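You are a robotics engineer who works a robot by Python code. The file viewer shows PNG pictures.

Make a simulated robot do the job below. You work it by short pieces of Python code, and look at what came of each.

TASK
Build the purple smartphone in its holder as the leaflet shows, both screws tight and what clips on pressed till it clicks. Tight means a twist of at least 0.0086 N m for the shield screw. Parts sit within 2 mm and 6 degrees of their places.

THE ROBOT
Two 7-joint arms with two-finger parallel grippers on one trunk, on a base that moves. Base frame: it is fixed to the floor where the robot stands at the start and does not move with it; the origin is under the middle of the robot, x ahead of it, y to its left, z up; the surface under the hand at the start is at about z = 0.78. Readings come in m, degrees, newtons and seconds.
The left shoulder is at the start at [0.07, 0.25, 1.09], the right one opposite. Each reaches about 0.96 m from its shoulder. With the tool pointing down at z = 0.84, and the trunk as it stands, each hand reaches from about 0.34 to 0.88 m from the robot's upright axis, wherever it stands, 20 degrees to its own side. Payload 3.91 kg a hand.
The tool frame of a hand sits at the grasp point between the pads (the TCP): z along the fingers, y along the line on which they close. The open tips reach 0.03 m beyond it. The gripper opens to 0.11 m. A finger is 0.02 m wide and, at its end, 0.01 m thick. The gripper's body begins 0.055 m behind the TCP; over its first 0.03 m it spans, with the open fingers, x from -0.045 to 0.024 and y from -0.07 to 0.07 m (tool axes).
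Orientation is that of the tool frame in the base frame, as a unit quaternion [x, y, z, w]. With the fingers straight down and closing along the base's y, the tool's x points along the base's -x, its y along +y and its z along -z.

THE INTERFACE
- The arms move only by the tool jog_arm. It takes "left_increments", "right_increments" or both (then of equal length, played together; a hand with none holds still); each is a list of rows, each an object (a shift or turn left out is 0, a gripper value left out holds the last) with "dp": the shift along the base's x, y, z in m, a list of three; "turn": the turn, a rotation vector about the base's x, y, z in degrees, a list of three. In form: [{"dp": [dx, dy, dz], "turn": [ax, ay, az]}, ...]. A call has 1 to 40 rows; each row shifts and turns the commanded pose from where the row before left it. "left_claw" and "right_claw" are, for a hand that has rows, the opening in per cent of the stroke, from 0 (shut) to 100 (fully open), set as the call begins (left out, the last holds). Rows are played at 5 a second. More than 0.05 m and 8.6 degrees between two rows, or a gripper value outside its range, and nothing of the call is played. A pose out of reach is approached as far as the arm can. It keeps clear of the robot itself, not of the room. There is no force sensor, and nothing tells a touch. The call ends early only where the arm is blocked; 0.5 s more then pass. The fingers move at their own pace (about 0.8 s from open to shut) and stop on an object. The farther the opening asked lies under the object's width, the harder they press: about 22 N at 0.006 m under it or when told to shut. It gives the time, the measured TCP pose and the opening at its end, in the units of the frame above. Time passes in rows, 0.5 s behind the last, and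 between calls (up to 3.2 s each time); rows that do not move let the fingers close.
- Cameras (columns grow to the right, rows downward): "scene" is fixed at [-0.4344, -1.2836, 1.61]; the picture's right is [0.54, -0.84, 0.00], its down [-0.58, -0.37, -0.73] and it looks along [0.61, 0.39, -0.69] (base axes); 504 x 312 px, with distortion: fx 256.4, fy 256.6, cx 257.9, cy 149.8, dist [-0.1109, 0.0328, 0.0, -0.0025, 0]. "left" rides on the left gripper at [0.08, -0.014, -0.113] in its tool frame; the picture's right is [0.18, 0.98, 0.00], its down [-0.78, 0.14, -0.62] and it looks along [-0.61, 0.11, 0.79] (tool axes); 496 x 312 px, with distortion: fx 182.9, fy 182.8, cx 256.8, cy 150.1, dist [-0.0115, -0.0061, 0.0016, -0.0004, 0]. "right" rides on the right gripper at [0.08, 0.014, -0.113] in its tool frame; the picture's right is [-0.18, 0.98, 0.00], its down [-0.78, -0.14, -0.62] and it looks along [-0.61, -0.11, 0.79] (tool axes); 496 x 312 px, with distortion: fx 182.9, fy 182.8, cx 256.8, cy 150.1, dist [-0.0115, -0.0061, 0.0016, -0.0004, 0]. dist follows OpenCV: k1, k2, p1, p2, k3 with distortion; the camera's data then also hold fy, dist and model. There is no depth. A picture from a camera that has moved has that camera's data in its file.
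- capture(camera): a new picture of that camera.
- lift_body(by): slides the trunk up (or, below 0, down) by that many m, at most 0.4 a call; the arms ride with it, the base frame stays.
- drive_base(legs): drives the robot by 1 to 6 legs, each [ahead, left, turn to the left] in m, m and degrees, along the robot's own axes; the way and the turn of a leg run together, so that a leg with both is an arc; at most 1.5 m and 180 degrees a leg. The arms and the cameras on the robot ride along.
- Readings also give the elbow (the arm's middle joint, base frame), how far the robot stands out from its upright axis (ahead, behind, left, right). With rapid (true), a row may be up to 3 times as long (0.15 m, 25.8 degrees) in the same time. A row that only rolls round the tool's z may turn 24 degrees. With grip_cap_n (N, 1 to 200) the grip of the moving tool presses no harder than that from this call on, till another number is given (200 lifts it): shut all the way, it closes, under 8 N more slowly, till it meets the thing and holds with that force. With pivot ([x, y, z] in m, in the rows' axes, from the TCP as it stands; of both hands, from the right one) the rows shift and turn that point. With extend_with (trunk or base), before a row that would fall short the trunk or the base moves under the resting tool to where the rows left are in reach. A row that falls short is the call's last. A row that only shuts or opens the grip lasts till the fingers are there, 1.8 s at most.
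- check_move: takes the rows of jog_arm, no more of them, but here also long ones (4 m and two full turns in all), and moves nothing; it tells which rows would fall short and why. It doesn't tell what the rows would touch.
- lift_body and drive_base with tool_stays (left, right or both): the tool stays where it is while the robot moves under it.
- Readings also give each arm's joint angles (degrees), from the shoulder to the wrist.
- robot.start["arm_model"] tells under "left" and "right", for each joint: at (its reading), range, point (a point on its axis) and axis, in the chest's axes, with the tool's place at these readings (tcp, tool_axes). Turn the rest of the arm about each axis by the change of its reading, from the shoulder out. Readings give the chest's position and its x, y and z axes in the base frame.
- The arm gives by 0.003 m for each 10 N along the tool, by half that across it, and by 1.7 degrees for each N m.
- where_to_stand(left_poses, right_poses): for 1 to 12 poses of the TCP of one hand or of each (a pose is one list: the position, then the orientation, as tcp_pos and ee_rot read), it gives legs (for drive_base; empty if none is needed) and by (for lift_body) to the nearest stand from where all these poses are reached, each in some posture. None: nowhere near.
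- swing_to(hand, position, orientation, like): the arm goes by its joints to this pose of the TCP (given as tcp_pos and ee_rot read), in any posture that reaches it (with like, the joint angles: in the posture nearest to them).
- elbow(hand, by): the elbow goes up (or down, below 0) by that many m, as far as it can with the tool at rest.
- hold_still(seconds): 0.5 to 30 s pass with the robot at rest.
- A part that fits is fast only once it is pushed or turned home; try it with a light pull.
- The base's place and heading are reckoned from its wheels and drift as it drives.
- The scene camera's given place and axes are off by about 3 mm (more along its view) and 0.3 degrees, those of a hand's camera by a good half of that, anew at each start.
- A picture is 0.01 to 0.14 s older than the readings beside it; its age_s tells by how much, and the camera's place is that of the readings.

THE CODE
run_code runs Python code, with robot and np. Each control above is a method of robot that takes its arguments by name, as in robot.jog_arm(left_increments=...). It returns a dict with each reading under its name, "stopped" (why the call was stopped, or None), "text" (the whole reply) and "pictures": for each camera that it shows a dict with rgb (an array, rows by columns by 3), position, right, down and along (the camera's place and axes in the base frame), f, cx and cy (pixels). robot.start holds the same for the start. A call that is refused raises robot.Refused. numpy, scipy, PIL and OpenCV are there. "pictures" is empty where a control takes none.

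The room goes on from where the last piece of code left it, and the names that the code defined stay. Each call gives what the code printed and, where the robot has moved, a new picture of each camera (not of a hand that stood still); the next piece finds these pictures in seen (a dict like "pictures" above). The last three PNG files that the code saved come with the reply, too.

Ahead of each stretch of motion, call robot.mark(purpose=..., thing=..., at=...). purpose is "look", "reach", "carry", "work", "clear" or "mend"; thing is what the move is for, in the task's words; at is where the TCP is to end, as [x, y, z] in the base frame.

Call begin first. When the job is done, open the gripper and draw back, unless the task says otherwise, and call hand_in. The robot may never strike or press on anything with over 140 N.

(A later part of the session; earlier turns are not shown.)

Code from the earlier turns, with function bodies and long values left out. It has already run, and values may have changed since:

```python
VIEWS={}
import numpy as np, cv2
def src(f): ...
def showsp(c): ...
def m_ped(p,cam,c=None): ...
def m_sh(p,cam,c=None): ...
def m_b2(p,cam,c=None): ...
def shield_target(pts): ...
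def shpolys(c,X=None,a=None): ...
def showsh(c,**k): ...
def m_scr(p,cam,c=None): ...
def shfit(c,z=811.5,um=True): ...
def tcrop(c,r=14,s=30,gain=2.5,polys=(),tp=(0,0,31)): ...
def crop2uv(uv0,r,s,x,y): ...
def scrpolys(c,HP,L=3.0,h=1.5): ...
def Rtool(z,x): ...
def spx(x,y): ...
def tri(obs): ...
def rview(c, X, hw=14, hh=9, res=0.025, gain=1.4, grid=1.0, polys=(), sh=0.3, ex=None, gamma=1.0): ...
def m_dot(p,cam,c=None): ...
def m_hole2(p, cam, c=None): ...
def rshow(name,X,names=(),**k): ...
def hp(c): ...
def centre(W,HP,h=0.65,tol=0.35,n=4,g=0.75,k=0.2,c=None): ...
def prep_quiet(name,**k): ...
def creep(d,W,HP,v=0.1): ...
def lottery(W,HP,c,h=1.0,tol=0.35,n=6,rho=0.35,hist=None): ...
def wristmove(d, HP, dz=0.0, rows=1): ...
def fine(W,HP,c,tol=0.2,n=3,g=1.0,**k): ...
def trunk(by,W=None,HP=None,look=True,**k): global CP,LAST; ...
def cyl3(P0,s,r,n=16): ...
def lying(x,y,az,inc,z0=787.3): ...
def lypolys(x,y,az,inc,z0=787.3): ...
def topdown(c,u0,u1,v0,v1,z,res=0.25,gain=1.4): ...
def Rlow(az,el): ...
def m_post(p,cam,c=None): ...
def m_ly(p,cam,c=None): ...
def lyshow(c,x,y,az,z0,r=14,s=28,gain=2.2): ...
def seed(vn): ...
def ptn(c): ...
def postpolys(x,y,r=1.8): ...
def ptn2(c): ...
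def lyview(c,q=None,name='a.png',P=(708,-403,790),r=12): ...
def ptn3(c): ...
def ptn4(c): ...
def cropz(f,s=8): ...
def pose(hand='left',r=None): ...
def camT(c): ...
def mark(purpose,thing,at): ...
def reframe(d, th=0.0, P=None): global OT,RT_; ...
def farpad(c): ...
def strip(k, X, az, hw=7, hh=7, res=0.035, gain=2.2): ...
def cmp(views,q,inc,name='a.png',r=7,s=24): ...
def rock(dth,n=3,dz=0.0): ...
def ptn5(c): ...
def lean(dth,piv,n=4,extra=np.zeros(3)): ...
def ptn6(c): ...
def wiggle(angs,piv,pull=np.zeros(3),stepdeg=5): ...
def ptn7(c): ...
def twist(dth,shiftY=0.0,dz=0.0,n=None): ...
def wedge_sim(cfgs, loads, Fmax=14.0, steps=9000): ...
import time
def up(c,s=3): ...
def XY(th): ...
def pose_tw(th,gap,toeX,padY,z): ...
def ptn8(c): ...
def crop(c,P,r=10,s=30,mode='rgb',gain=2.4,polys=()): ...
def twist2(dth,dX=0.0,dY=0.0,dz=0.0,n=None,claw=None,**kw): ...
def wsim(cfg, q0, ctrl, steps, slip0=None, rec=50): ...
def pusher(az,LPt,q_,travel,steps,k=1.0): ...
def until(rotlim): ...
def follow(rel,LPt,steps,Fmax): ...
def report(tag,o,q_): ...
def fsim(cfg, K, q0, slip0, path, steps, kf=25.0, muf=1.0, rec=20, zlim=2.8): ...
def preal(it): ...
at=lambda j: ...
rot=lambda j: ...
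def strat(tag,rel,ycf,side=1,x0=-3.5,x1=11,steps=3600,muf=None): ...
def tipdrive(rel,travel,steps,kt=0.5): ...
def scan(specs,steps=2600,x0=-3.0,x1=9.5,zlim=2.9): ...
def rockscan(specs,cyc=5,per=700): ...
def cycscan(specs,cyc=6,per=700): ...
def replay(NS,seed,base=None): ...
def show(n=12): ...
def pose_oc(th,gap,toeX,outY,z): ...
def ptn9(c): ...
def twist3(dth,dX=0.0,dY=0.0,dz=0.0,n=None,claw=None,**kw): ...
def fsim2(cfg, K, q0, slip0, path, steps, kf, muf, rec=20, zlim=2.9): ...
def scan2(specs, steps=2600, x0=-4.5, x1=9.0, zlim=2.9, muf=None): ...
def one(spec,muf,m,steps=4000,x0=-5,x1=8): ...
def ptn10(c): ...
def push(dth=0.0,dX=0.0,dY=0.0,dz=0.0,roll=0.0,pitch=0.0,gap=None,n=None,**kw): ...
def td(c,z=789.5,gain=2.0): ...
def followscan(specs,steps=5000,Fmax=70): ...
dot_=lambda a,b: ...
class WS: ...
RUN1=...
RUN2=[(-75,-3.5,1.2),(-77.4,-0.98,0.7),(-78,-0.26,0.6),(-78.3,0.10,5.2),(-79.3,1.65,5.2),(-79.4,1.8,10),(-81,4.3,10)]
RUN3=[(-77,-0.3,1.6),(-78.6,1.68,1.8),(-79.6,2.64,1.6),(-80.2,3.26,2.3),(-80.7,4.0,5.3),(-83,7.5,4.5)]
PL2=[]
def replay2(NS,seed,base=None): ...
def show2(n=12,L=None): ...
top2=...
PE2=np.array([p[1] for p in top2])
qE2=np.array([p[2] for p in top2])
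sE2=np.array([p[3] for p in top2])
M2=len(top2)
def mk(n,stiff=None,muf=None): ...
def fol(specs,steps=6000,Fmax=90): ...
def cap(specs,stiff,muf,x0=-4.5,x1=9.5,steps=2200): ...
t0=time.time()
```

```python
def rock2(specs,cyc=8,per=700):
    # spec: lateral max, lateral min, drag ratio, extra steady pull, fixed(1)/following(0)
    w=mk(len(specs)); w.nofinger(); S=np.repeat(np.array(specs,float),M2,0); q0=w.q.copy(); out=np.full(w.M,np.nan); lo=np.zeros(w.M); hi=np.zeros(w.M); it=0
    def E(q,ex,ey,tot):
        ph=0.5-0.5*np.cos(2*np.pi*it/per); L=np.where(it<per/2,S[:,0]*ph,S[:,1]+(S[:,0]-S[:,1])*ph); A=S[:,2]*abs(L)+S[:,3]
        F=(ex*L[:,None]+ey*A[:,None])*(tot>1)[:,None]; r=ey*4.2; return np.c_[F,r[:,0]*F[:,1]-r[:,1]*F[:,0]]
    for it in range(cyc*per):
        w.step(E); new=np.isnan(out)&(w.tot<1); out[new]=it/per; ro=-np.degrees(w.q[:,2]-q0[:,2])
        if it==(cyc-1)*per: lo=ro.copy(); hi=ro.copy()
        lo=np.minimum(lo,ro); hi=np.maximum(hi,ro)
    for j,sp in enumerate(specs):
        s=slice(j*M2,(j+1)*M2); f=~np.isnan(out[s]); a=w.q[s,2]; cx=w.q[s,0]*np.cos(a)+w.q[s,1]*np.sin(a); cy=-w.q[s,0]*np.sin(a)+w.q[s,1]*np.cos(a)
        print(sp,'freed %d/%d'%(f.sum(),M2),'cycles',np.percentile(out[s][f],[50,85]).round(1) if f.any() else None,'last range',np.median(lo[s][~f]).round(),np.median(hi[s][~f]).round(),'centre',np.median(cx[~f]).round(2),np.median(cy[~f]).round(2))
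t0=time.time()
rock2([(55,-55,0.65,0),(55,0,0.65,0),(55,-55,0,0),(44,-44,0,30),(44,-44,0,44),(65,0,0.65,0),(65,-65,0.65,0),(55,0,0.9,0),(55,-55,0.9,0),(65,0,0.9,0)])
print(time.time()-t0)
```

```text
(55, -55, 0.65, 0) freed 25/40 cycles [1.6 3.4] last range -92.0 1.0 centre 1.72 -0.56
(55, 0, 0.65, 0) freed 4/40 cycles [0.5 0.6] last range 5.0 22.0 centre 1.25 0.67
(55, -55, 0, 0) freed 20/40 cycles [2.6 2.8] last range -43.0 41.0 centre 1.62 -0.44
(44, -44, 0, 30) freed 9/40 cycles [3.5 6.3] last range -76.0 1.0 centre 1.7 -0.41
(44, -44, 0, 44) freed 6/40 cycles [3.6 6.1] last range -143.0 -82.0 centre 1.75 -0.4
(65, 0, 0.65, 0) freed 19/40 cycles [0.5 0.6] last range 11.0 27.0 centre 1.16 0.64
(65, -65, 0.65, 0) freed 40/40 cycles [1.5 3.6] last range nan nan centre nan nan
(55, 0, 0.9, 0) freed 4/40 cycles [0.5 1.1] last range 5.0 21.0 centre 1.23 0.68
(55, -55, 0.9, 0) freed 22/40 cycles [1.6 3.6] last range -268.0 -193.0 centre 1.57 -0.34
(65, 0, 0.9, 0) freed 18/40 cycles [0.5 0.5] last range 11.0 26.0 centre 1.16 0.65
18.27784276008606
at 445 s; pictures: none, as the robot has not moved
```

```python
import time
from PIL import Image
ims=[]
for cam in ['scene','left','right']:
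    r_=robot.capture(camera=cam); im=r_['pictures'][cam]['rgb']; ims.append(im)
    Image.fromarray(im).resize((im.shape[1]*3,im.shape[0]*3),Image.BICUBIC).save(f'now_{cam}.png')
import inspect
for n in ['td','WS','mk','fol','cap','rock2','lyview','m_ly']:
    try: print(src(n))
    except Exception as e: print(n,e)
```

```text
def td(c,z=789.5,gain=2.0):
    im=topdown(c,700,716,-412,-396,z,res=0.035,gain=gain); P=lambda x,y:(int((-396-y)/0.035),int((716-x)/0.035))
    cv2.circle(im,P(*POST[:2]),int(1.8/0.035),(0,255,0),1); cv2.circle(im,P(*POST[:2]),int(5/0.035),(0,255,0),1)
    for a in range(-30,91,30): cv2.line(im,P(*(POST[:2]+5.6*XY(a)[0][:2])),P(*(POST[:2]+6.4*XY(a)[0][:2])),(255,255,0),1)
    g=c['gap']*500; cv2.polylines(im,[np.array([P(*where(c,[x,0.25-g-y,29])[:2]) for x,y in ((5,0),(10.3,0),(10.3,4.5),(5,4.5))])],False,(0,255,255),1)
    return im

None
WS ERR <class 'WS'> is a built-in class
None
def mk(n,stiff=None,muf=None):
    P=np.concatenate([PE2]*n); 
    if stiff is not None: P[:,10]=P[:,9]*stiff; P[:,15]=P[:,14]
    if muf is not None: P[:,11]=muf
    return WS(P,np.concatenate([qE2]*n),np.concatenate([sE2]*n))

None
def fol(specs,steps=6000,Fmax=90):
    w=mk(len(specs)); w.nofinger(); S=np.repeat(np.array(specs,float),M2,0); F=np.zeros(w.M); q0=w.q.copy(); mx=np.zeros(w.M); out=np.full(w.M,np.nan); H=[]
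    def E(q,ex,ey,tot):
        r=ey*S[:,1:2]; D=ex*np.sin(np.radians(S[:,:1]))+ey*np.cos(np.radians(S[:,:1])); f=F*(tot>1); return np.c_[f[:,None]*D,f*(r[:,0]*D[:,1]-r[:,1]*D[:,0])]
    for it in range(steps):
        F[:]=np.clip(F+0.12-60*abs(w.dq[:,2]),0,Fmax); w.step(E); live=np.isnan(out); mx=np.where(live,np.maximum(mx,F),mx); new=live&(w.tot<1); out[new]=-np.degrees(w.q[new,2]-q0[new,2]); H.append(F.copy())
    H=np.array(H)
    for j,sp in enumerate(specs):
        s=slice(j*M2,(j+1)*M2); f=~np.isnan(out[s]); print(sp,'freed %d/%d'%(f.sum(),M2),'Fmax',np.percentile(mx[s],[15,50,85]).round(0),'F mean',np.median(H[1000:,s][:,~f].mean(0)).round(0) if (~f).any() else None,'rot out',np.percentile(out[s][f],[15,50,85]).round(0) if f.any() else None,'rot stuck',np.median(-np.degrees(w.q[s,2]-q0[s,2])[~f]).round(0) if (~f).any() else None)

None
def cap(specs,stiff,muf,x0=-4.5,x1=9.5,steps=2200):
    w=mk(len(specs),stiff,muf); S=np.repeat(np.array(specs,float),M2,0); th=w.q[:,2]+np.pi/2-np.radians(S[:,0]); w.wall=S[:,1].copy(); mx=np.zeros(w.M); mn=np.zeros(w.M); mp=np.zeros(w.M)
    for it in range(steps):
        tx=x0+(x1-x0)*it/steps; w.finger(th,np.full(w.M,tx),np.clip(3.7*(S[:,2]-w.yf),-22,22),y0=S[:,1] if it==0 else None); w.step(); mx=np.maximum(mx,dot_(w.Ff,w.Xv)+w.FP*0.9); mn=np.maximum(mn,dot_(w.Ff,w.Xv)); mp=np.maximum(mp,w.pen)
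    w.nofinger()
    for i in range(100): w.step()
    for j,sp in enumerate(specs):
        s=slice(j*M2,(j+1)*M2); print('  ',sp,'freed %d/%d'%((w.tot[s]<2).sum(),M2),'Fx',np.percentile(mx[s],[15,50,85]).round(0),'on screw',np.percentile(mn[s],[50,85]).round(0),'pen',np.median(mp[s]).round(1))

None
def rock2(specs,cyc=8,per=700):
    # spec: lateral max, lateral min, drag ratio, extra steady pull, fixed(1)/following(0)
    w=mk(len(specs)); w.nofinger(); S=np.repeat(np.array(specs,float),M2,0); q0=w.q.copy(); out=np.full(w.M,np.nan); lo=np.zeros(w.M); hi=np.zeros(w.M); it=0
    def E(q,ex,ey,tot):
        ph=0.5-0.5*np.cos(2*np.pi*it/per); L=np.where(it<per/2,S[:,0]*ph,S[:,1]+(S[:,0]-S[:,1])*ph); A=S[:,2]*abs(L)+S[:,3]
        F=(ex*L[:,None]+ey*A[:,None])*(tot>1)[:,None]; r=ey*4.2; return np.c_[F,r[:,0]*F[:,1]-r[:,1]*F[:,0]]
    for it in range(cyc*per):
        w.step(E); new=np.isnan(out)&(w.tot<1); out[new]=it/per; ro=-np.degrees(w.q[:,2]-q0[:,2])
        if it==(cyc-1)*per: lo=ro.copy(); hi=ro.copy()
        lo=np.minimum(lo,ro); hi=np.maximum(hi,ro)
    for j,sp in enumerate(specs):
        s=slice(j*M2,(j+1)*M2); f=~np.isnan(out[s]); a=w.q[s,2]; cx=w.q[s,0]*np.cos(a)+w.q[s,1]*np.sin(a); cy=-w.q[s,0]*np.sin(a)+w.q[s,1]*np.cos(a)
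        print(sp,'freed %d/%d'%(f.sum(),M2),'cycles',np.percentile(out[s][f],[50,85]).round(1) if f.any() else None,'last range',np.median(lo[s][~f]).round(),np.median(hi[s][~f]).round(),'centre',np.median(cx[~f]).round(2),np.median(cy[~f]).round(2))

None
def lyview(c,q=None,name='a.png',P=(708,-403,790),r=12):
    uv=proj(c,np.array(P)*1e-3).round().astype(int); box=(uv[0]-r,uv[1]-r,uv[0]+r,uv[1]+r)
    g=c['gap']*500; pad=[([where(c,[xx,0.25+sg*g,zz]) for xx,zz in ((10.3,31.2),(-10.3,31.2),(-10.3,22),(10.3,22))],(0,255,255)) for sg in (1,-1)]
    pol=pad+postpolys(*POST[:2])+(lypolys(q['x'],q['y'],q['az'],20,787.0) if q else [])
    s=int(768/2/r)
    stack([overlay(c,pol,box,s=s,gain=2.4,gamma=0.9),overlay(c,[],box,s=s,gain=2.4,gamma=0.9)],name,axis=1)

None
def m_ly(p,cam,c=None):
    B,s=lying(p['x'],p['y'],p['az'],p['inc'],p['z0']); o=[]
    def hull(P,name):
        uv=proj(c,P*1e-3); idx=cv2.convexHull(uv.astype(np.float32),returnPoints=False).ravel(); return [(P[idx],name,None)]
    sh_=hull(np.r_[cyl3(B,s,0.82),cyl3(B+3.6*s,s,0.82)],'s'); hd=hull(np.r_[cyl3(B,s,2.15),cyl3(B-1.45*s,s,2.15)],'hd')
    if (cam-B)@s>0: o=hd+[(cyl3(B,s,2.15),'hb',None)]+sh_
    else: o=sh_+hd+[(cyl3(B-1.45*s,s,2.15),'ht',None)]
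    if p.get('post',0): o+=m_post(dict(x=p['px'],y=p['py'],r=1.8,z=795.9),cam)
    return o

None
at 445 s; pictures: now_scene.png, now_left.png, now_right.png
```

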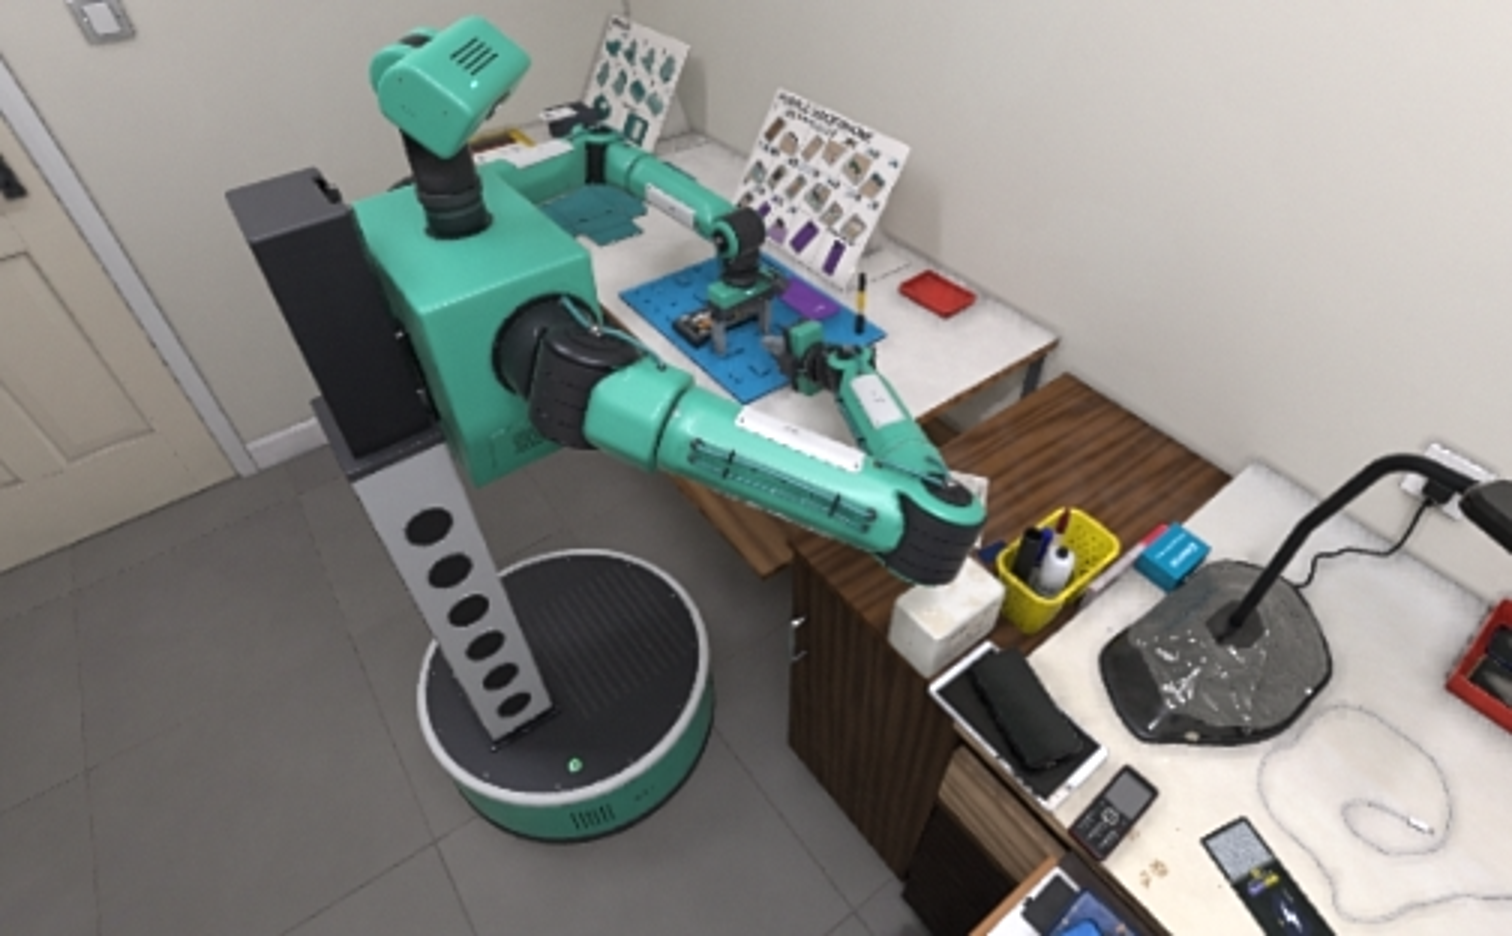

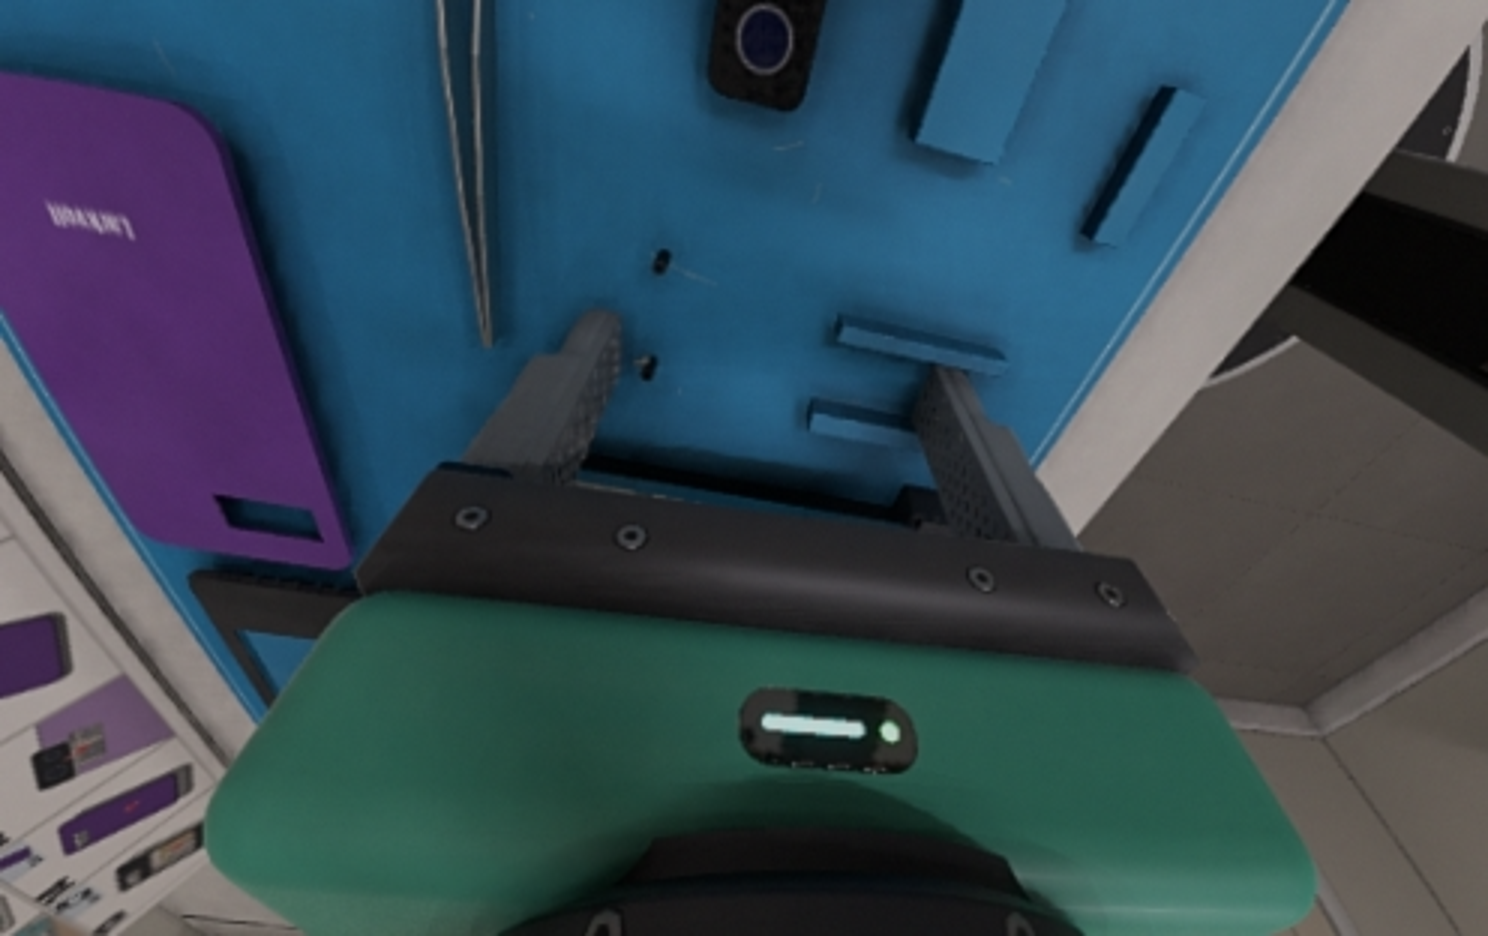

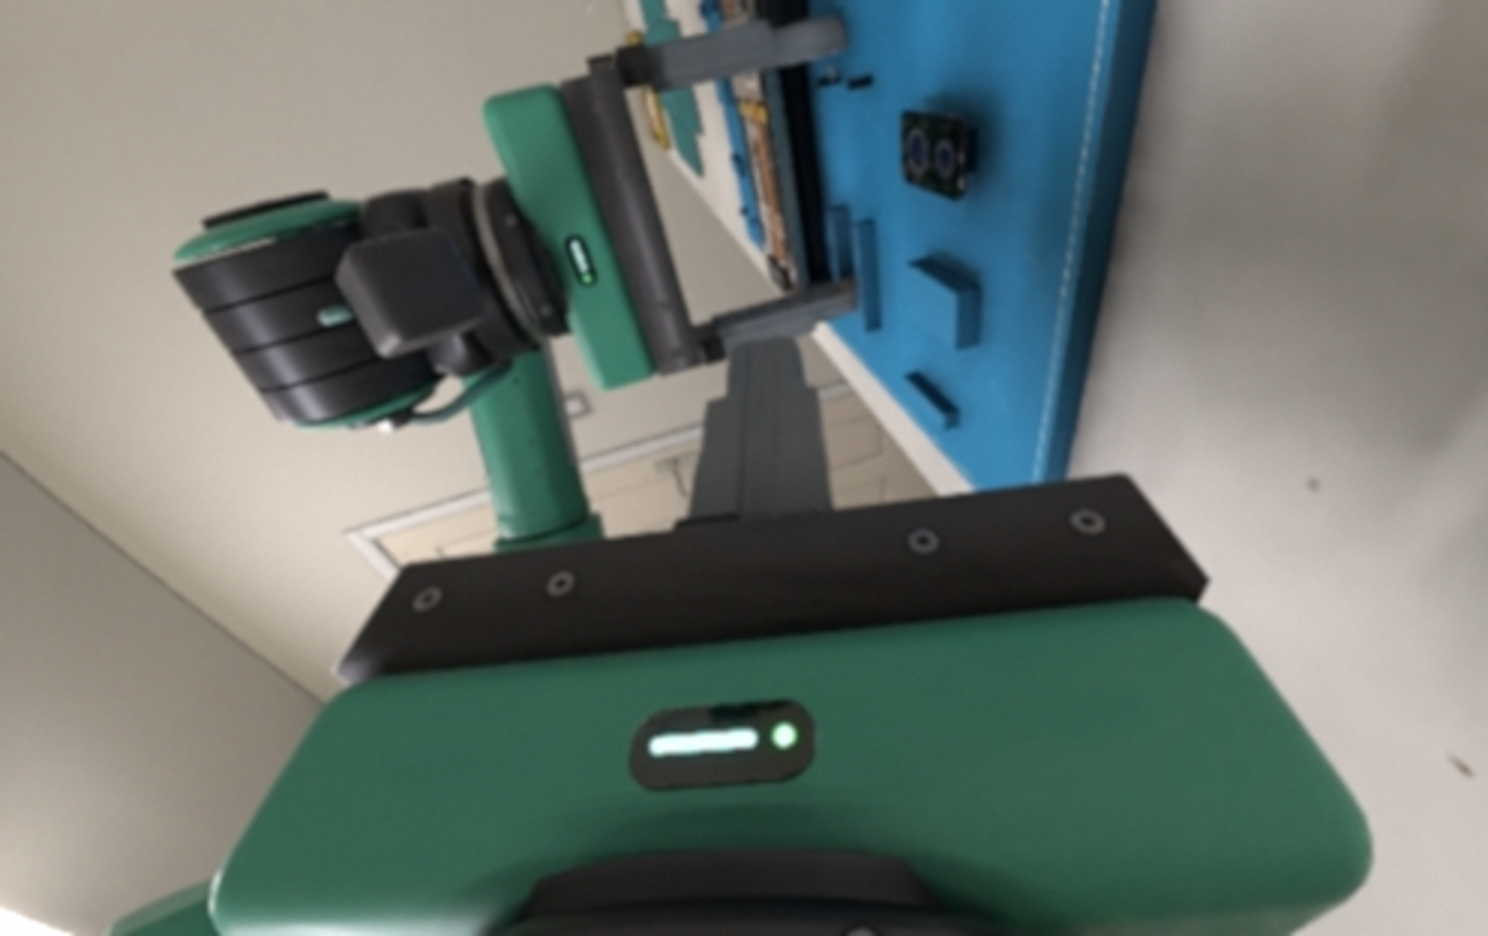

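```python
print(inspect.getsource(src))
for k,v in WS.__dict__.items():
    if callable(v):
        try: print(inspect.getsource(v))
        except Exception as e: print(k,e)
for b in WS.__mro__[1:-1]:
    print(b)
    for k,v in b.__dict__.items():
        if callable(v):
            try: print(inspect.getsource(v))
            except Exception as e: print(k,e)
print(PE2.shape,np.percentile(PE2,[10,50,90],axis=0).round(2))
import os; print(os.cpu_count())
```

```text
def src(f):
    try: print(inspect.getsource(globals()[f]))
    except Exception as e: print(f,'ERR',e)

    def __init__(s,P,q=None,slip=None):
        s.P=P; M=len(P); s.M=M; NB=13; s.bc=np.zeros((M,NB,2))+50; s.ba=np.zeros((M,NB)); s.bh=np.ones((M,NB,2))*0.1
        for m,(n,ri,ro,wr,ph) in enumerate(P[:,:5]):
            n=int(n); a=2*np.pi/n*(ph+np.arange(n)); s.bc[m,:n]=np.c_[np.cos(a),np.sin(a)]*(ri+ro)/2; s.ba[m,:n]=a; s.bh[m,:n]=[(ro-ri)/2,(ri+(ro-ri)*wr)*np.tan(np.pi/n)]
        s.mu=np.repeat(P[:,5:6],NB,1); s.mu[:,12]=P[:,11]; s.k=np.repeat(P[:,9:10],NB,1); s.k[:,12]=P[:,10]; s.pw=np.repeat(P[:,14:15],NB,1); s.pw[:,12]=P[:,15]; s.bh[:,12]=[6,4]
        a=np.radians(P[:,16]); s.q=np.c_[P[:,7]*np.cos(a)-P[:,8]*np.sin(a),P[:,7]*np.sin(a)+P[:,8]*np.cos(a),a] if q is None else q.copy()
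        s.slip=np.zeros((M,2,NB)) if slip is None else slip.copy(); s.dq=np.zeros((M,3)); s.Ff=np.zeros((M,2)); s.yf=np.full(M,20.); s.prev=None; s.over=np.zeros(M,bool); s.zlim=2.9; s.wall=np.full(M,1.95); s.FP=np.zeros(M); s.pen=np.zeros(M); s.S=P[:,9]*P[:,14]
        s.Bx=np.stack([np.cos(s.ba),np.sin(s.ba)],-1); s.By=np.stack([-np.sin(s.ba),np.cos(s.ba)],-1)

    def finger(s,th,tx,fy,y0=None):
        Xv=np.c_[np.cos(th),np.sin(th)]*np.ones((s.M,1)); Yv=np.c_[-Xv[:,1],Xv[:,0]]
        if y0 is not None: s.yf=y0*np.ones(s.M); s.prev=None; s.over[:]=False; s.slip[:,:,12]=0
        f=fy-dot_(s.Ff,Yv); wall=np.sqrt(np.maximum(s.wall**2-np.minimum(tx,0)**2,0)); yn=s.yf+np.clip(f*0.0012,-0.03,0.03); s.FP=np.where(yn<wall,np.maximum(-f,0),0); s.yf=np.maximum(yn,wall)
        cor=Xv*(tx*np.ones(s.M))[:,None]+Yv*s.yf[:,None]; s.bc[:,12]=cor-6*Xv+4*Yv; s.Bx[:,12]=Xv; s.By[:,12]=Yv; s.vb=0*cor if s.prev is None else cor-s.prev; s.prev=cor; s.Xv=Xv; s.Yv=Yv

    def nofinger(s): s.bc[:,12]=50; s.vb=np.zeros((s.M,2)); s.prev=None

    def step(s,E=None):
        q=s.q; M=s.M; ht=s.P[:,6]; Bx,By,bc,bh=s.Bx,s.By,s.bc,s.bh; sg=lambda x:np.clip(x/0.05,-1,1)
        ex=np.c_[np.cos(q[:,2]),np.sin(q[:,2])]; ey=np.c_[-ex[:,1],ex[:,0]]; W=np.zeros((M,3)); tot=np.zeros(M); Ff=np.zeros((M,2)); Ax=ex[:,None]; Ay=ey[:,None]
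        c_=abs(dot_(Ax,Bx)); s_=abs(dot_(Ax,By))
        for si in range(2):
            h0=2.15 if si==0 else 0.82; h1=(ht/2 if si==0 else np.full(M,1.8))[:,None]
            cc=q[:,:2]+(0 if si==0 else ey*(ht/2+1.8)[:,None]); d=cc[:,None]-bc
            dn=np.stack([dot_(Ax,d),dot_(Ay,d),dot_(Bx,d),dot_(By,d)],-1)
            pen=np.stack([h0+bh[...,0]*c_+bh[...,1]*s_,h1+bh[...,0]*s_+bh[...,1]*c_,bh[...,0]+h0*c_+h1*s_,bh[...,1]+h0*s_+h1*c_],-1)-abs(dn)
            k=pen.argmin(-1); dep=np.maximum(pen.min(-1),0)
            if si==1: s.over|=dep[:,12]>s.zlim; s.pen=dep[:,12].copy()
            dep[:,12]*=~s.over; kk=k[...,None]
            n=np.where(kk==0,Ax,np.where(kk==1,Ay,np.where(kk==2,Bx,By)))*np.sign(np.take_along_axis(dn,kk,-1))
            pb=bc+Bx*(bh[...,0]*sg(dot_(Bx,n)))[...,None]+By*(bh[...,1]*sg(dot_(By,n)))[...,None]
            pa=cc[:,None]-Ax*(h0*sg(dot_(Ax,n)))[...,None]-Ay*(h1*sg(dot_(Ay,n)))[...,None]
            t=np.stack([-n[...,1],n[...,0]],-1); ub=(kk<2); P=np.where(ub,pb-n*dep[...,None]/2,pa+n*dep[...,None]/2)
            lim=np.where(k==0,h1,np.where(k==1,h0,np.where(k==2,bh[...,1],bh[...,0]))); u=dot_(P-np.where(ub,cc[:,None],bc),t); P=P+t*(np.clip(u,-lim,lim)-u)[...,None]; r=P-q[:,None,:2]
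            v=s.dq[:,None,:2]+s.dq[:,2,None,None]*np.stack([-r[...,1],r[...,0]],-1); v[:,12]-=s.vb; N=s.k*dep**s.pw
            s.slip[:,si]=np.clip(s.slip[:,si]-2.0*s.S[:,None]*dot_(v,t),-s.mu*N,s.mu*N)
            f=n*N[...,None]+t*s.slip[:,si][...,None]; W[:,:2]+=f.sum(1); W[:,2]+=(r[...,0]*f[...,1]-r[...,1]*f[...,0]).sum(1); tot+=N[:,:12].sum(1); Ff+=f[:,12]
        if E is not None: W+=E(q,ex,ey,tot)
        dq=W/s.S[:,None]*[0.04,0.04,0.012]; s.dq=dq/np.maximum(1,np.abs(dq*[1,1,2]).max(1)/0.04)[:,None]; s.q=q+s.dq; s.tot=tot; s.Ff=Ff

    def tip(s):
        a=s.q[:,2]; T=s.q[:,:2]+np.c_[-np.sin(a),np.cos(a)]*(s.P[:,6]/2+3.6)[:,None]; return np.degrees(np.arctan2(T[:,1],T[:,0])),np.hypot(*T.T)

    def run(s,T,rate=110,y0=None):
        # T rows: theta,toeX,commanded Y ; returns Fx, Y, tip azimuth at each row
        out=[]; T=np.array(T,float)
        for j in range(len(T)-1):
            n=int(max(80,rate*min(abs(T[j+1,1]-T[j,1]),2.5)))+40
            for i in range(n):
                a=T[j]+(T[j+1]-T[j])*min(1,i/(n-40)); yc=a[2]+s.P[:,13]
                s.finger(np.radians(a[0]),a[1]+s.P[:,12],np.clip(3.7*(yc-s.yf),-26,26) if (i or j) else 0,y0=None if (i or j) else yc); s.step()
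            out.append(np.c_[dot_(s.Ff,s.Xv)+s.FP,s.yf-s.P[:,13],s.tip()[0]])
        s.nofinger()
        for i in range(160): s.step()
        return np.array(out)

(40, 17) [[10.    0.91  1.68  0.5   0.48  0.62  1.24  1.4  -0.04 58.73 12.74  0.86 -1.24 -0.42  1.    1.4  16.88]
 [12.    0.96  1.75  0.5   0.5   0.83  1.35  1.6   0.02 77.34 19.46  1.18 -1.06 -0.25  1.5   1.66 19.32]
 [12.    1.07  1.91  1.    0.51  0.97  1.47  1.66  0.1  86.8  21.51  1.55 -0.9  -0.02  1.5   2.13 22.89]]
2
at 445 s; pictures: none, as the robot has not moved
```

```python
def finger_h(s,th,tx,fy,hand,y0=None):
    Xv=np.c_[np.cos(th),np.sin(th)]*np.ones((s.M,1)); Yv=np.c_[-Xv[:,1],Xv[:,0]]*hand
    if y0 is not None: s.yf=y0*np.ones(s.M); s.prev=None; s.over[:]=False; s.slip[:,:,12]=0
    f=fy-dot_(s.Ff,Yv); wall=np.sqrt(np.maximum(s.wall**2-np.minimum(tx,0)**2*0,0)); yn=s.yf+np.clip(f*0.0012,-0.03,0.03); s.FP=np.where(yn<wall,np.maximum(-f,0),0)*(tx>-0.5); s.yf=np.maximum(yn,wall)
    cor=Xv*(tx*np.ones(s.M))[:,None]+Yv*s.yf[:,None]; s.bc[:,12]=cor-6*Xv+4*Yv; s.Bx[:,12]=Xv; s.By[:,12]=Yv; s.vb=0*cor if s.prev is None else cor-s.prev; s.prev=cor; s.Xv=Xv; s.Yv=Yv
WS.finger_h=finger_h
def wstate(w):
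    a=w.q[:,2]; return np.degrees(a)+90, w.q[:,0]*np.cos(a)+w.q[:,1]*np.sin(a), -w.q[:,0]*np.sin(a)+w.q[:,1]*np.cos(a)
def wstroke(w,hand,delta,Fmax,ycmd,follow=0.0,steps=900,maxrot=200,wall=1.95,th_abs=None):
    # hand=+1 cw, -1 ccw ; delta lead angle; follow: share of the screw's turn that the finger follows
    o=np.ones(w.M); s0=w.q[:,2]+np.pi/2; th0=s0-hand*np.radians(90+delta*o) if th_abs is None else np.radians(th_abs)*o
    a=w.q[:,2]; T=w.q[:,:2]+np.c_[-np.sin(a),np.cos(a)]*(w.P[:,6]/2+3.6)[:,None]; tx=np.minimum(T[:,0]*np.cos(th0)+T[:,1]*np.sin(th0)-1.0,-1.0)-0.3
    w.wall=wall*o; mx=0*o; th=th0.copy(); free=w.tot<1 if hasattr(w,'tot') else o<0; mp=0*o; done=o<0
    for it in range(steps):
        rot=(w.q[:,2]+np.pi/2-s0); th+=np.clip(th0+follow*rot-th,-0.002,0.002)
        w.finger_h(th,tx,np.clip(3.7*(ycmd-w.yf),-22,22),hand,y0=np.maximum(ycmd,wall)*o if it==0 else None); w.step()
        F=dot_(w.Ff,w.Xv); mx=np.where(free,mx,np.maximum(mx,F)); mp=np.where(free,mp,np.maximum(mp,w.pen)); free|=w.tot<1; done|=abs(np.degrees(rot))>maxrot
        tx=tx+np.clip((Fmax-F)*0.002,-0.012,0.012)*(tx<7)*~done
    pop=w.over.copy(); w.nofinger()
    for i in range(80): w.step()
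    return free|(w.tot<1),mx,np.degrees(w.q[:,2]+np.pi/2-s0),mp
M2=len(PE2)
def wseq(specs,cyc=3,first=-1,steps=900):
    # spec: d_ccw,d_cw,Fmax,ycmd,follow,maxrot
    S=np.repeat(np.array(specs,float),M2,0); w=mk(len(specs)); w.nofinger(); w.step(); Fr=np.zeros(w.M,bool); log=[]
    for k in range(2*cyc):
        h=first*(1 if k%2==0 else -1); f,mx,ro,mp=wstroke(w,h,S[:,0] if h<0 else S[:,1],S[:,2],S[:,3],S[:,4],steps=steps,maxrot=S[:,5]); live=~Fr; Fr|=f; log.append((Fr.copy(),mx,ro,mp,live,wstate(w)))
    for j,sp in enumerate(specs):
        s=slice(j*M2,(j+1)*M2); md=lambda x,l:np.median(x[s][l[s]]) if l[s].any() else np.nan
        print(sp,' | '.join('%d r%.0f F%.0f (%.1f,%.1f)'%(L[0][s].sum(),md(L[2],~L[0]),md(L[1],L[4]),md(L[5][1],~L[0]),md(L[5][2],~L[0])) for L in log))
t0=time.time()
wseq([(d1,d2,55,0,0,200) for d1 in (-10,20,45) for d2 in (20,45)],cyc=2)
print(time.time()-t0)
```

```text
(-10, 20, 55, 0, 0, 200) 0 r9 F55 (1.6,0.3) | 0 r-7 F55 (1.6,0.4) | 0 r8 F55 (1.6,0.3) | 0 r-8 F55 (1.6,0.4)
(-10, 45, 55, 0, 0, 200) 0 r9 F55 (1.6,0.3) | 0 r-26 F55 (1.5,0.4) | 0 r13 F55 (1.6,0.2) | 2 r-25 F55 (1.6,0.4)
(20, 20, 55, 0, 0, 200) 0 r25 F55 (1.6,0.1) | 0 r-17 F55 (1.6,0.3) | 0 r15 F52 (1.6,0.1) | 0 r-16 F55 (1.5,0.3)
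(20, 45, 55, 0, 0, 200) 0 r25 F55 (1.6,0.1) | 1 r-30 F55 (1.6,0.5) | 1 r31 F55 (1.6,-0.0) | 1 r-27 F55 (1.6,0.4)
(45, 20, 55, 0, 0, 200) 0 r20 F38 (1.6,0.2) | 0 r-10 F55 (1.5,0.4) | 0 r10 F40 (1.6,0.2) | 0 r-10 F55 (1.5,0.4)
(45, 45, 55, 0, 0, 200) 0 r20 F38 (1.6,0.2) | 0 r-29 F55 (1.5,0.5) | 0 r17 F40 (1.5,0.1) | 0 r-29 F55 (1.5,0.5)
8.04720687866211
at 445 s; pictures: none, as the robot has not moved
```

```python
t0=time.time()
wseq([(d1,d2,F,yc,1,mr) for (d1,d2) in ((0,0),(15,15),(30,30),(15,35)) for F in (55,) for yc in (0,-4) for mr in (60,120)],cyc=2,steps=1800)
print(time.time()-t0)
```

```text
(0, 0, 55, 0, 1, 60) 0 r40 F58 (1.6,0.0) | 2 r-31 F56 (1.5,0.4) | 5 r32 F57 (1.6,-0.1) | 8 r-30 F56 (1.7,0.4)
(0, 0, 55, 0, 1, 120) 0 r43 F57 (1.6,-0.0) | 4 r-30 F56 (1.6,0.4) | 4 r32 F57 (1.7,-0.1) | 9 r-30 F56 (1.7,0.3)
(0, 0, 55, -4, 1, 60) 0 r42 F58 (1.6,0.0) | 4 r-50 F56 (1.5,0.4) | 8 r34 F57 (1.7,-0.1) | 9 r-53 F55 (1.6,0.4)
(0, 0, 55, -4, 1, 120) 0 r46 F57 (1.6,-0.0) | 10 r-45 F56 (1.5,0.4) | 11 r34 F57 (1.6,-0.1) | 14 r-51 F56 (1.6,0.4)
(15, 15, 55, 0, 1, 60) 0 r29 F56 (1.6,0.0) | 1 r-54 F57 (1.4,0.4) | 2 r27 F54 (1.5,0.0) | 2 r-57 F57 (1.4,0.4)
(15, 15, 55, 0, 1, 120) 0 r29 F56 (1.6,0.0) | 5 r-54 F57 (1.4,0.4) | 5 r25 F54 (1.5,0.0) | 7 r-55 F57 (1.5,0.4)
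(15, 15, 55, -4, 1, 60) 0 r29 F57 (1.6,0.0) | 0 r-63 F58 (1.4,0.4) | 4 r26 F54 (1.5,0.0) | 4 r-62 F58 (1.5,0.4)
(15, 15, 55, -4, 1, 120) 0 r29 F57 (1.6,0.0) | 2 r-65 F57 (1.4,0.4) | 5 r27 F55 (1.5,0.0) | 6 r-63 F57 (1.4,0.4)
(30, 30, 55, 0, 1, 60) 0 r17 F41 (1.5,0.2) | 0 r-75 F56 (1.2,0.4) | 5 r12 F46 (1.3,0.2) | 5 r-15 F58 (1.2,0.4)
(30, 30, 55, 0, 1, 120) 0 r17 F41 (1.5,0.2) | 3 r-71 F57 (1.3,0.4) | 5 r12 F45 (1.3,0.2) | 5 r-38 F57 (1.3,0.4)
(30, 30, 55, -4, 1, 60) 0 r18 F44 (1.5,0.2) | 0 r-79 F56 (1.3,0.4) | 0 r14 F51 (1.4,0.2) | 0 r-75 F57 (1.3,0.4)
(30, 30, 55, -4, 1, 120) 0 r18 F44 (1.5,0.2) | 0 r-74 F57 (1.4,0.4) | 0 r14 F51 (1.4,0.2) | 0 r-67 F57 (1.3,0.4)
(15, 35, 55, 0, 1, 60) 0 r29 F56 (1.6,0.0) | 0 r-83 F53 (1.4,0.4) | 4 r24 F55 (1.5,0.0) | 4 r-63 F54 (1.4,0.4)
(15, 35, 55, 0, 1, 120) 0 r29 F56 (1.6,0.0) | 3 r-64 F56 (1.5,0.4) | 6 r24 F54 (1.5,0.0) | 8 r-62 F56 (1.5,0.4)
(15, 35, 55, -4, 1, 60) 0 r29 F57 (1.6,0.0) | 0 r-88 F53 (1.4,0.4) | 1 r24 F54 (1.5,-0.0) | 1 r-58 F56 (1.4,0.3)
(15, 35, 55, -4, 1, 120) 0 r29 F57 (1.6,0.0) | 0 r-66 F56 (1.4,0.4) | 3 r24 F54 (1.5,0.0) | 3 r-62 F57 (1.5,0.4)
36.45742201805115
at 445 s; pictures: none, as the robot has not moved
```

```python
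def wstroke2(w,hand,delta,Fmax,rho,steps=1500,maxrot=200,y0=2.1):
    o=np.ones(w.M); s0=w.q[:,2]+np.pi/2; th0=s0-hand*np.radians(90+delta*o)
    a=w.q[:,2]; T=w.q[:,:2]+np.c_[-np.sin(a),np.cos(a)]*(w.P[:,6]/2+3.6)[:,None]; tx=T[:,0]*np.cos(th0)+T[:,1]*np.sin(th0)-1.1
    w.wall=1.9*o; mx=0*o; th=th0.copy(); free=w.tot<1; done=o<0; F=0*o; ym=0*o
    for it in range(steps):
        rot=(w.q[:,2]+np.pi/2-s0); th+=np.clip(th0+rot-th,-0.003,0.003)
        w.finger_h(th,tx,np.maximum(F,0)*rho+4*(y0-w.yf),hand,y0=y0*o if it==0 else None); w.step()
        F=dot_(w.Ff,w.Xv); mx=np.where(free,mx,np.maximum(mx,F)); free|=w.tot<1; done|=abs(np.degrees(rot))>maxrot
        tx=tx+np.clip((Fmax*~done-F)*0.002,-0.015,0.015)*(tx<7)
    w.nofinger()
    for i in range(80): w.step()
    return free|(w.tot<1),mx,np.degrees(w.q[:,2]+np.pi/2-s0),w.yf.copy()
def wseq2(specs,cyc=2,first=-1,steps=1500,stiff=None):
    # spec: d_ccw,rho_ccw,F_ccw,rot_ccw, d_cw,rho_cw,F_cw,rot_cw
    S=np.repeat(np.array(specs,float),M2,0); w=mk(len(specs),stiff); w.nofinger(); w.step(); Fr=np.zeros(w.M,bool); log=[]
    for k in range(int(2*cyc)):
        h=first*(1 if k%2==0 else -1); A=S[:,:4] if h<0 else S[:,4:]; f,mx,ro,mp=wstroke2(w,h,A[:,0],A[:,2],A[:,1],steps=steps,maxrot=A[:,3]); live=~Fr; Fr|=f; log.append((Fr.copy(),mx,ro,mp,live,wstate(w)))
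    for j,sp in enumerate(specs):
        s=slice(j*M2,(j+1)*M2); md=lambda x,l:np.median(x[s][l[s]]) if l[s].any() else np.nan
        print(sp,' | '.join('%d r%.0f F%.0f y%.1f (%.2f,%.1f)'%(L[0][s].sum(),md(L[2],~L[0]),md(L[1],L[4]),md(L[3],~L[0]),md(L[5][1],~L[0]),md(L[5][2],~L[0])) for L in log))
t0=time.time()
wseq2([(d,r,F,120,d,r,F,120) for d in (6,15) for r in (0,0.3,0.55) for F in (55,65)],cyc=2,steps=2000)
print(time.time()-t0)
```

```text
(6, 0, 55, 120, 6, 0, 55, 120) 0 r30 F57 y3.6 (1.58,0.0) | 0 r-27 F56 y4.3 (1.52,0.3) | 0 r20 F55 y3.6 (1.61,0.1) | 1 r-28 F56 y4.4 (1.64,0.3)
(6, 0, 65, 120, 6, 0, 65, 120) 0 r27 F66 y3.7 (1.56,0.1) | 0 r-26 F61 y4.3 (1.56,0.3) | 0 r19 F59 y3.6 (1.57,0.1) | 0 r-25 F63 y4.4 (1.60,0.3)
(6, 0.3, 55, 120, 6, 0.3, 55, 120) 0 r31 F57 y3.7 (1.60,0.1) | 0 r-25 F55 y4.3 (1.54,0.3) | 0 r22 F54 y3.7 (1.61,0.1) | 0 r-23 F56 y4.4 (1.62,0.3)
(6, 0.3, 65, 120, 6, 0.3, 65, 120) 0 r26 F66 y3.7 (1.59,0.1) | 0 r-23 F58 y4.3 (1.57,0.3) | 0 r17 F57 y3.7 (1.59,0.1) | 0 r-18 F61 y4.4 (1.60,0.3)
(6, 0.55, 55, 120, 6, 0.55, 55, 120) 0 r39 F56 y3.7 (1.61,-0.0) | 0 r-24 F55 y4.3 (1.59,0.3) | 0 r19 F53 y3.7 (1.62,0.0) | 0 r-19 F55 y4.3 (1.62,0.3)
(6, 0.55, 65, 120, 6, 0.55, 65, 120) 0 r25 F65 y3.8 (1.60,0.1) | 0 r-21 F57 y4.4 (1.58,0.3) | 0 r16 F54 y3.7 (1.61,0.0) | 0 r-16 F58 y4.4 (1.58,0.3)
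(15, 0, 55, 120, 15, 0, 55, 120) 0 r26 F54 y3.5 (1.57,0.1) | 0 r-49 F57 y4.4 (1.52,0.4) | 0 r21 F49 y3.5 (1.56,0.1) | 4 r-50 F57 y4.4 (1.49,0.4)
(15, 0, 65, 120, 15, 0, 65, 120) 0 r25 F54 y3.5 (1.57,0.1) | 0 r-47 F64 y4.4 (1.49,0.4) | 0 r19 F47 y3.5 (1.59,0.1) | 5 r-48 F64 y4.4 (1.50,0.3)
(15, 0.3, 55, 120, 15, 0.3, 55, 120) 0 r26 F51 y3.6 (1.58,0.1) | 2 r-43 F56 y4.4 (1.47,0.3) | 2 r18 F47 y3.6 (1.58,0.1) | 7 r-49 F57 y4.5 (1.50,0.4)
(15, 0.3, 65, 120, 15, 0.3, 65, 120) 0 r26 F51 y3.6 (1.58,0.1) | 2 r-32 F61 y4.5 (1.47,0.3) | 2 r18 F43 y3.6 (1.55,0.1) | 5 r-25 F63 y4.4 (1.53,0.3)
(15, 0.55, 55, 120, 15, 0.55, 55, 120) 0 r26 F50 y3.6 (1.60,0.1) | 3 r-39 F56 y4.5 (1.45,0.3) | 3 r18 F43 y3.6 (1.54,0.1) | 7 r-27 F56 y4.5 (1.47,0.3)
(15, 0.55, 65, 120, 15, 0.55, 65, 120) 0 r26 F50 y3.6 (1.60,0.1) | 0 r-27 F60 y4.5 (1.47,0.3) | 0 r15 F44 y3.6 (1.56,0.1) | 1 r-21 F62 y4.4 (1.53,0.3)
31.52348232269287
at 445 s; pictures: none, as the robot has not moved
```

```python
def wseq3(specs,seq,steps=1200,stiff=1.0,muf=None):
    # spec: d_ccw,d_cw,Fmax,ycmd,follow,maxrot,wall
    S=np.repeat(np.array(specs,float),M2,0); w=mk(len(specs),stiff,muf); w.nofinger(); w.step(); Fr=np.zeros(w.M,bool); log=[]
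    for h in seq:
        f,mx,ro,mp=wstroke(w,h,S[:,0] if h<0 else S[:,1],S[:,2],S[:,3],S[:,4],steps=steps,maxrot=S[:,5],wall=S[:,6]); live=~Fr; Fr|=f; log.append((Fr.copy(),mx,ro,mp,live,wstate(w)))
    for j,sp in enumerate(specs):
        s=slice(j*M2,(j+1)*M2); md=lambda x,l:np.median(x[s][l[s]]) if l[s].any() else np.nan
        print(sp,' | '.join('%d r%.0f F%.0f (%.2f,%.1f)'%(L[0][s].sum(),md(L[2],~L[0]),md(L[1],L[4]),md(L[5][1],~L[0]),md(L[5][2],~L[0])) for L in log))
t0=time.time()
wseq3([(d,d2,F,-4,f,120,1.9) for (d,d2,f) in ((0,20,0),(25,45,0),(0,0,1),(-15,-15,1)) for F in (65,80,100)],(-1,1,-1,1),steps=1500)
print(time.time()-t0)
```

```text
(0, 20, 65, -4, 0, 120, 1.9) 0 r22 F65 (1.45,0.3) | 0 r-10 F65 (1.47,0.4) | 0 r18 F65 (1.58,0.1) | 0 r-17 F65 (1.61,0.4)
(0, 20, 80, -4, 0, 120, 1.9) 0 r27 F80 (1.52,0.0) | 0 r-27 F80 (1.56,0.4) | 0 r30 F80 (1.60,0.0) | 0 r-27 F80 (1.61,0.4)
(0, 20, 100, -4, 0, 120, 1.9) 0 r57 F99 (1.61,0.0) | 6 r-32 F100 (1.58,0.5) | 6 r52 F99 (1.68,-0.1) | 15 r-30 F100 (1.59,0.4)
(25, 45, 65, -4, 0, 120, 1.9) 0 r27 F65 (1.57,0.0) | 10 r-31 F65 (1.46,0.5) | 10 r34 F65 (1.52,-0.0) | 11 r-29 F65 (1.58,0.4)
(25, 45, 80, -4, 0, 120, 1.9) 0 r56 F80 (1.58,-0.0) | 22 r-36 F80 (1.40,0.5) | 22 r40 F80 (1.56,-0.1) | 32 r-27 F80 (1.65,0.4)
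(25, 45, 100, -4, 0, 120, 1.9) 0 r82 F97 (1.61,0.0) | 30 r-77 F90 (1.29,0.8) | 30 r79 F97 (1.57,-0.1) | 39 r-45 F95 (1.69,0.7)
(0, 0, 65, -4, 1, 120, 1.9) 0 r97 F73 (1.60,-0.2) | 21 r-157 F69 (1.22,0.4) | 21 r96 F70 (1.54,-0.2) | 22 r-159 F78 (1.20,0.4)
(0, 0, 80, -4, 1, 120, 1.9) 0 r100 F89 (1.50,-0.2) | 28 r-182 F81 (1.01,0.5) | 29 r94 F87 (1.47,-0.2) | 33 r-168 F96 (1.06,0.5)
(0, 0, 100, -4, 1, 120, 1.9) 0 r149 F103 (1.56,-0.1) | 39 r-174 F99 (0.59,0.3) | 39 r198 F102 (1.41,-0.1) | 40 rnan F100 (nan,nan)
(-15, -15, 65, -4, 1, 120, 1.9) 0 r6 F66 (1.56,0.4) | 5 r-1 F65 (1.41,0.5) | 5 r2 F65 (1.55,0.4) | 9 r-1 F66 (1.45,0.5)
(-15, -15, 80, -4, 1, 120, 1.9) 0 r58 F82 (1.55,-0.0) | 19 r-66 F81 (1.34,0.5) | 19 r5 F81 (1.54,0.3) | 22 r-1 F80 (1.10,0.4)
(-15, -15, 100, -4, 1, 120, 1.9) 0 r94 F102 (1.62,-0.1) | 31 r-33 F100 (1.73,0.3) | 31 r91 F101 (1.63,-0.2) | 33 r-34 F93 (1.71,0.3)
24.483970880508423
at 445 s; pictures: none, as the robot has not moved
```

```python
def zoomim(im,x0,y0,x1,y1,s,g=1.8):
    a=np.clip((im[y0:y1,x0:x1]/255.)**0.85*g,0,1); return cv2.resize((a*255).astype(np.uint8),None,fx=s,fy=s,interpolation=cv2.INTER_CUBIC)
accL=np.mean([robot.capture(camera='left')['pictures']['left']['rgb'] for i in range(6)],0); accR=np.mean([robot.capture(camera='right')['pictures']['right']['rgb'] for i in range(6)],0)
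Image.fromarray(zoomim(accL,145,90,235,165,14)).save('z1.png')
Image.fromarray(zoomim(accR,225,0,300,40,18)).save('z2.png')
print([k for k in VIEWS.keys()][-120:])
```

```text
['s_125', 'R38', 'pe2', 'pe3', 'R39', 'lv1', 'd_126', 's_127', 'R40', 's_128', 'lv2', 'R41', 'lv3', 'R42', 'S11', 'lv4', 'lv5', 'lw1', 'd_129', 's_130', 'lw2', 'R43', 'ph1', 'R44', 'd_131', 'R45', 's_132', 's_133', 's_134', 'ph2', 'R46', 'ph3', 'R47', 'ph4', 'R48', 'ph5', 'R49', 's_135', 's_136', 'ph6', 'ph7', 'R50', 'ph7b', 'R50b', 'ph8', 'R51', 'ph9', 'R52', 'wg1', 'd_137', 's_138', 'R53', 'wg2', 'wg3', 'R54', 'wg4', 'R55', 'tw1', 'd_139', 'R56', 'tw2', 'R57', 'tw_140', 'tw_141', 'tw_142', 'tw_143', 'tw_144', 'tw_145', 'tw_146', 'tw9', 'R58', 'tw10', 'tw11', 'cur_l', 'cur_r', 'cur_s', 'rt1', 'rt1b', 'rt1r', 'rt2', 'rt_147', 'rt_148', 'rr_149', 'rt_150', 'rt_151', 'rt_152', 'rt_153', 'rt_154', 'rtz', 'rtzr', 'fr1', 'fr1b', 'fr1r', 'oc1', 'oc1b', 'oc2', 'oc_155', 'oc_156', 'oc_157', 'rr_158', 'oc_159', 'oc_160', 'oc9b', 'ch1', 'ch1b', 'ch2', 'ch_161', 'ch_162', 'ch_163', 'ch_164', 'ch_165', 'ch9b', 'ch_166', 'ch_167', 'ch_168', 'ch_169', 'ch_170', 'ch_171', 'ch_172', 'sc_sd']
at 445 s; pictures: z1.png, z2.png
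```

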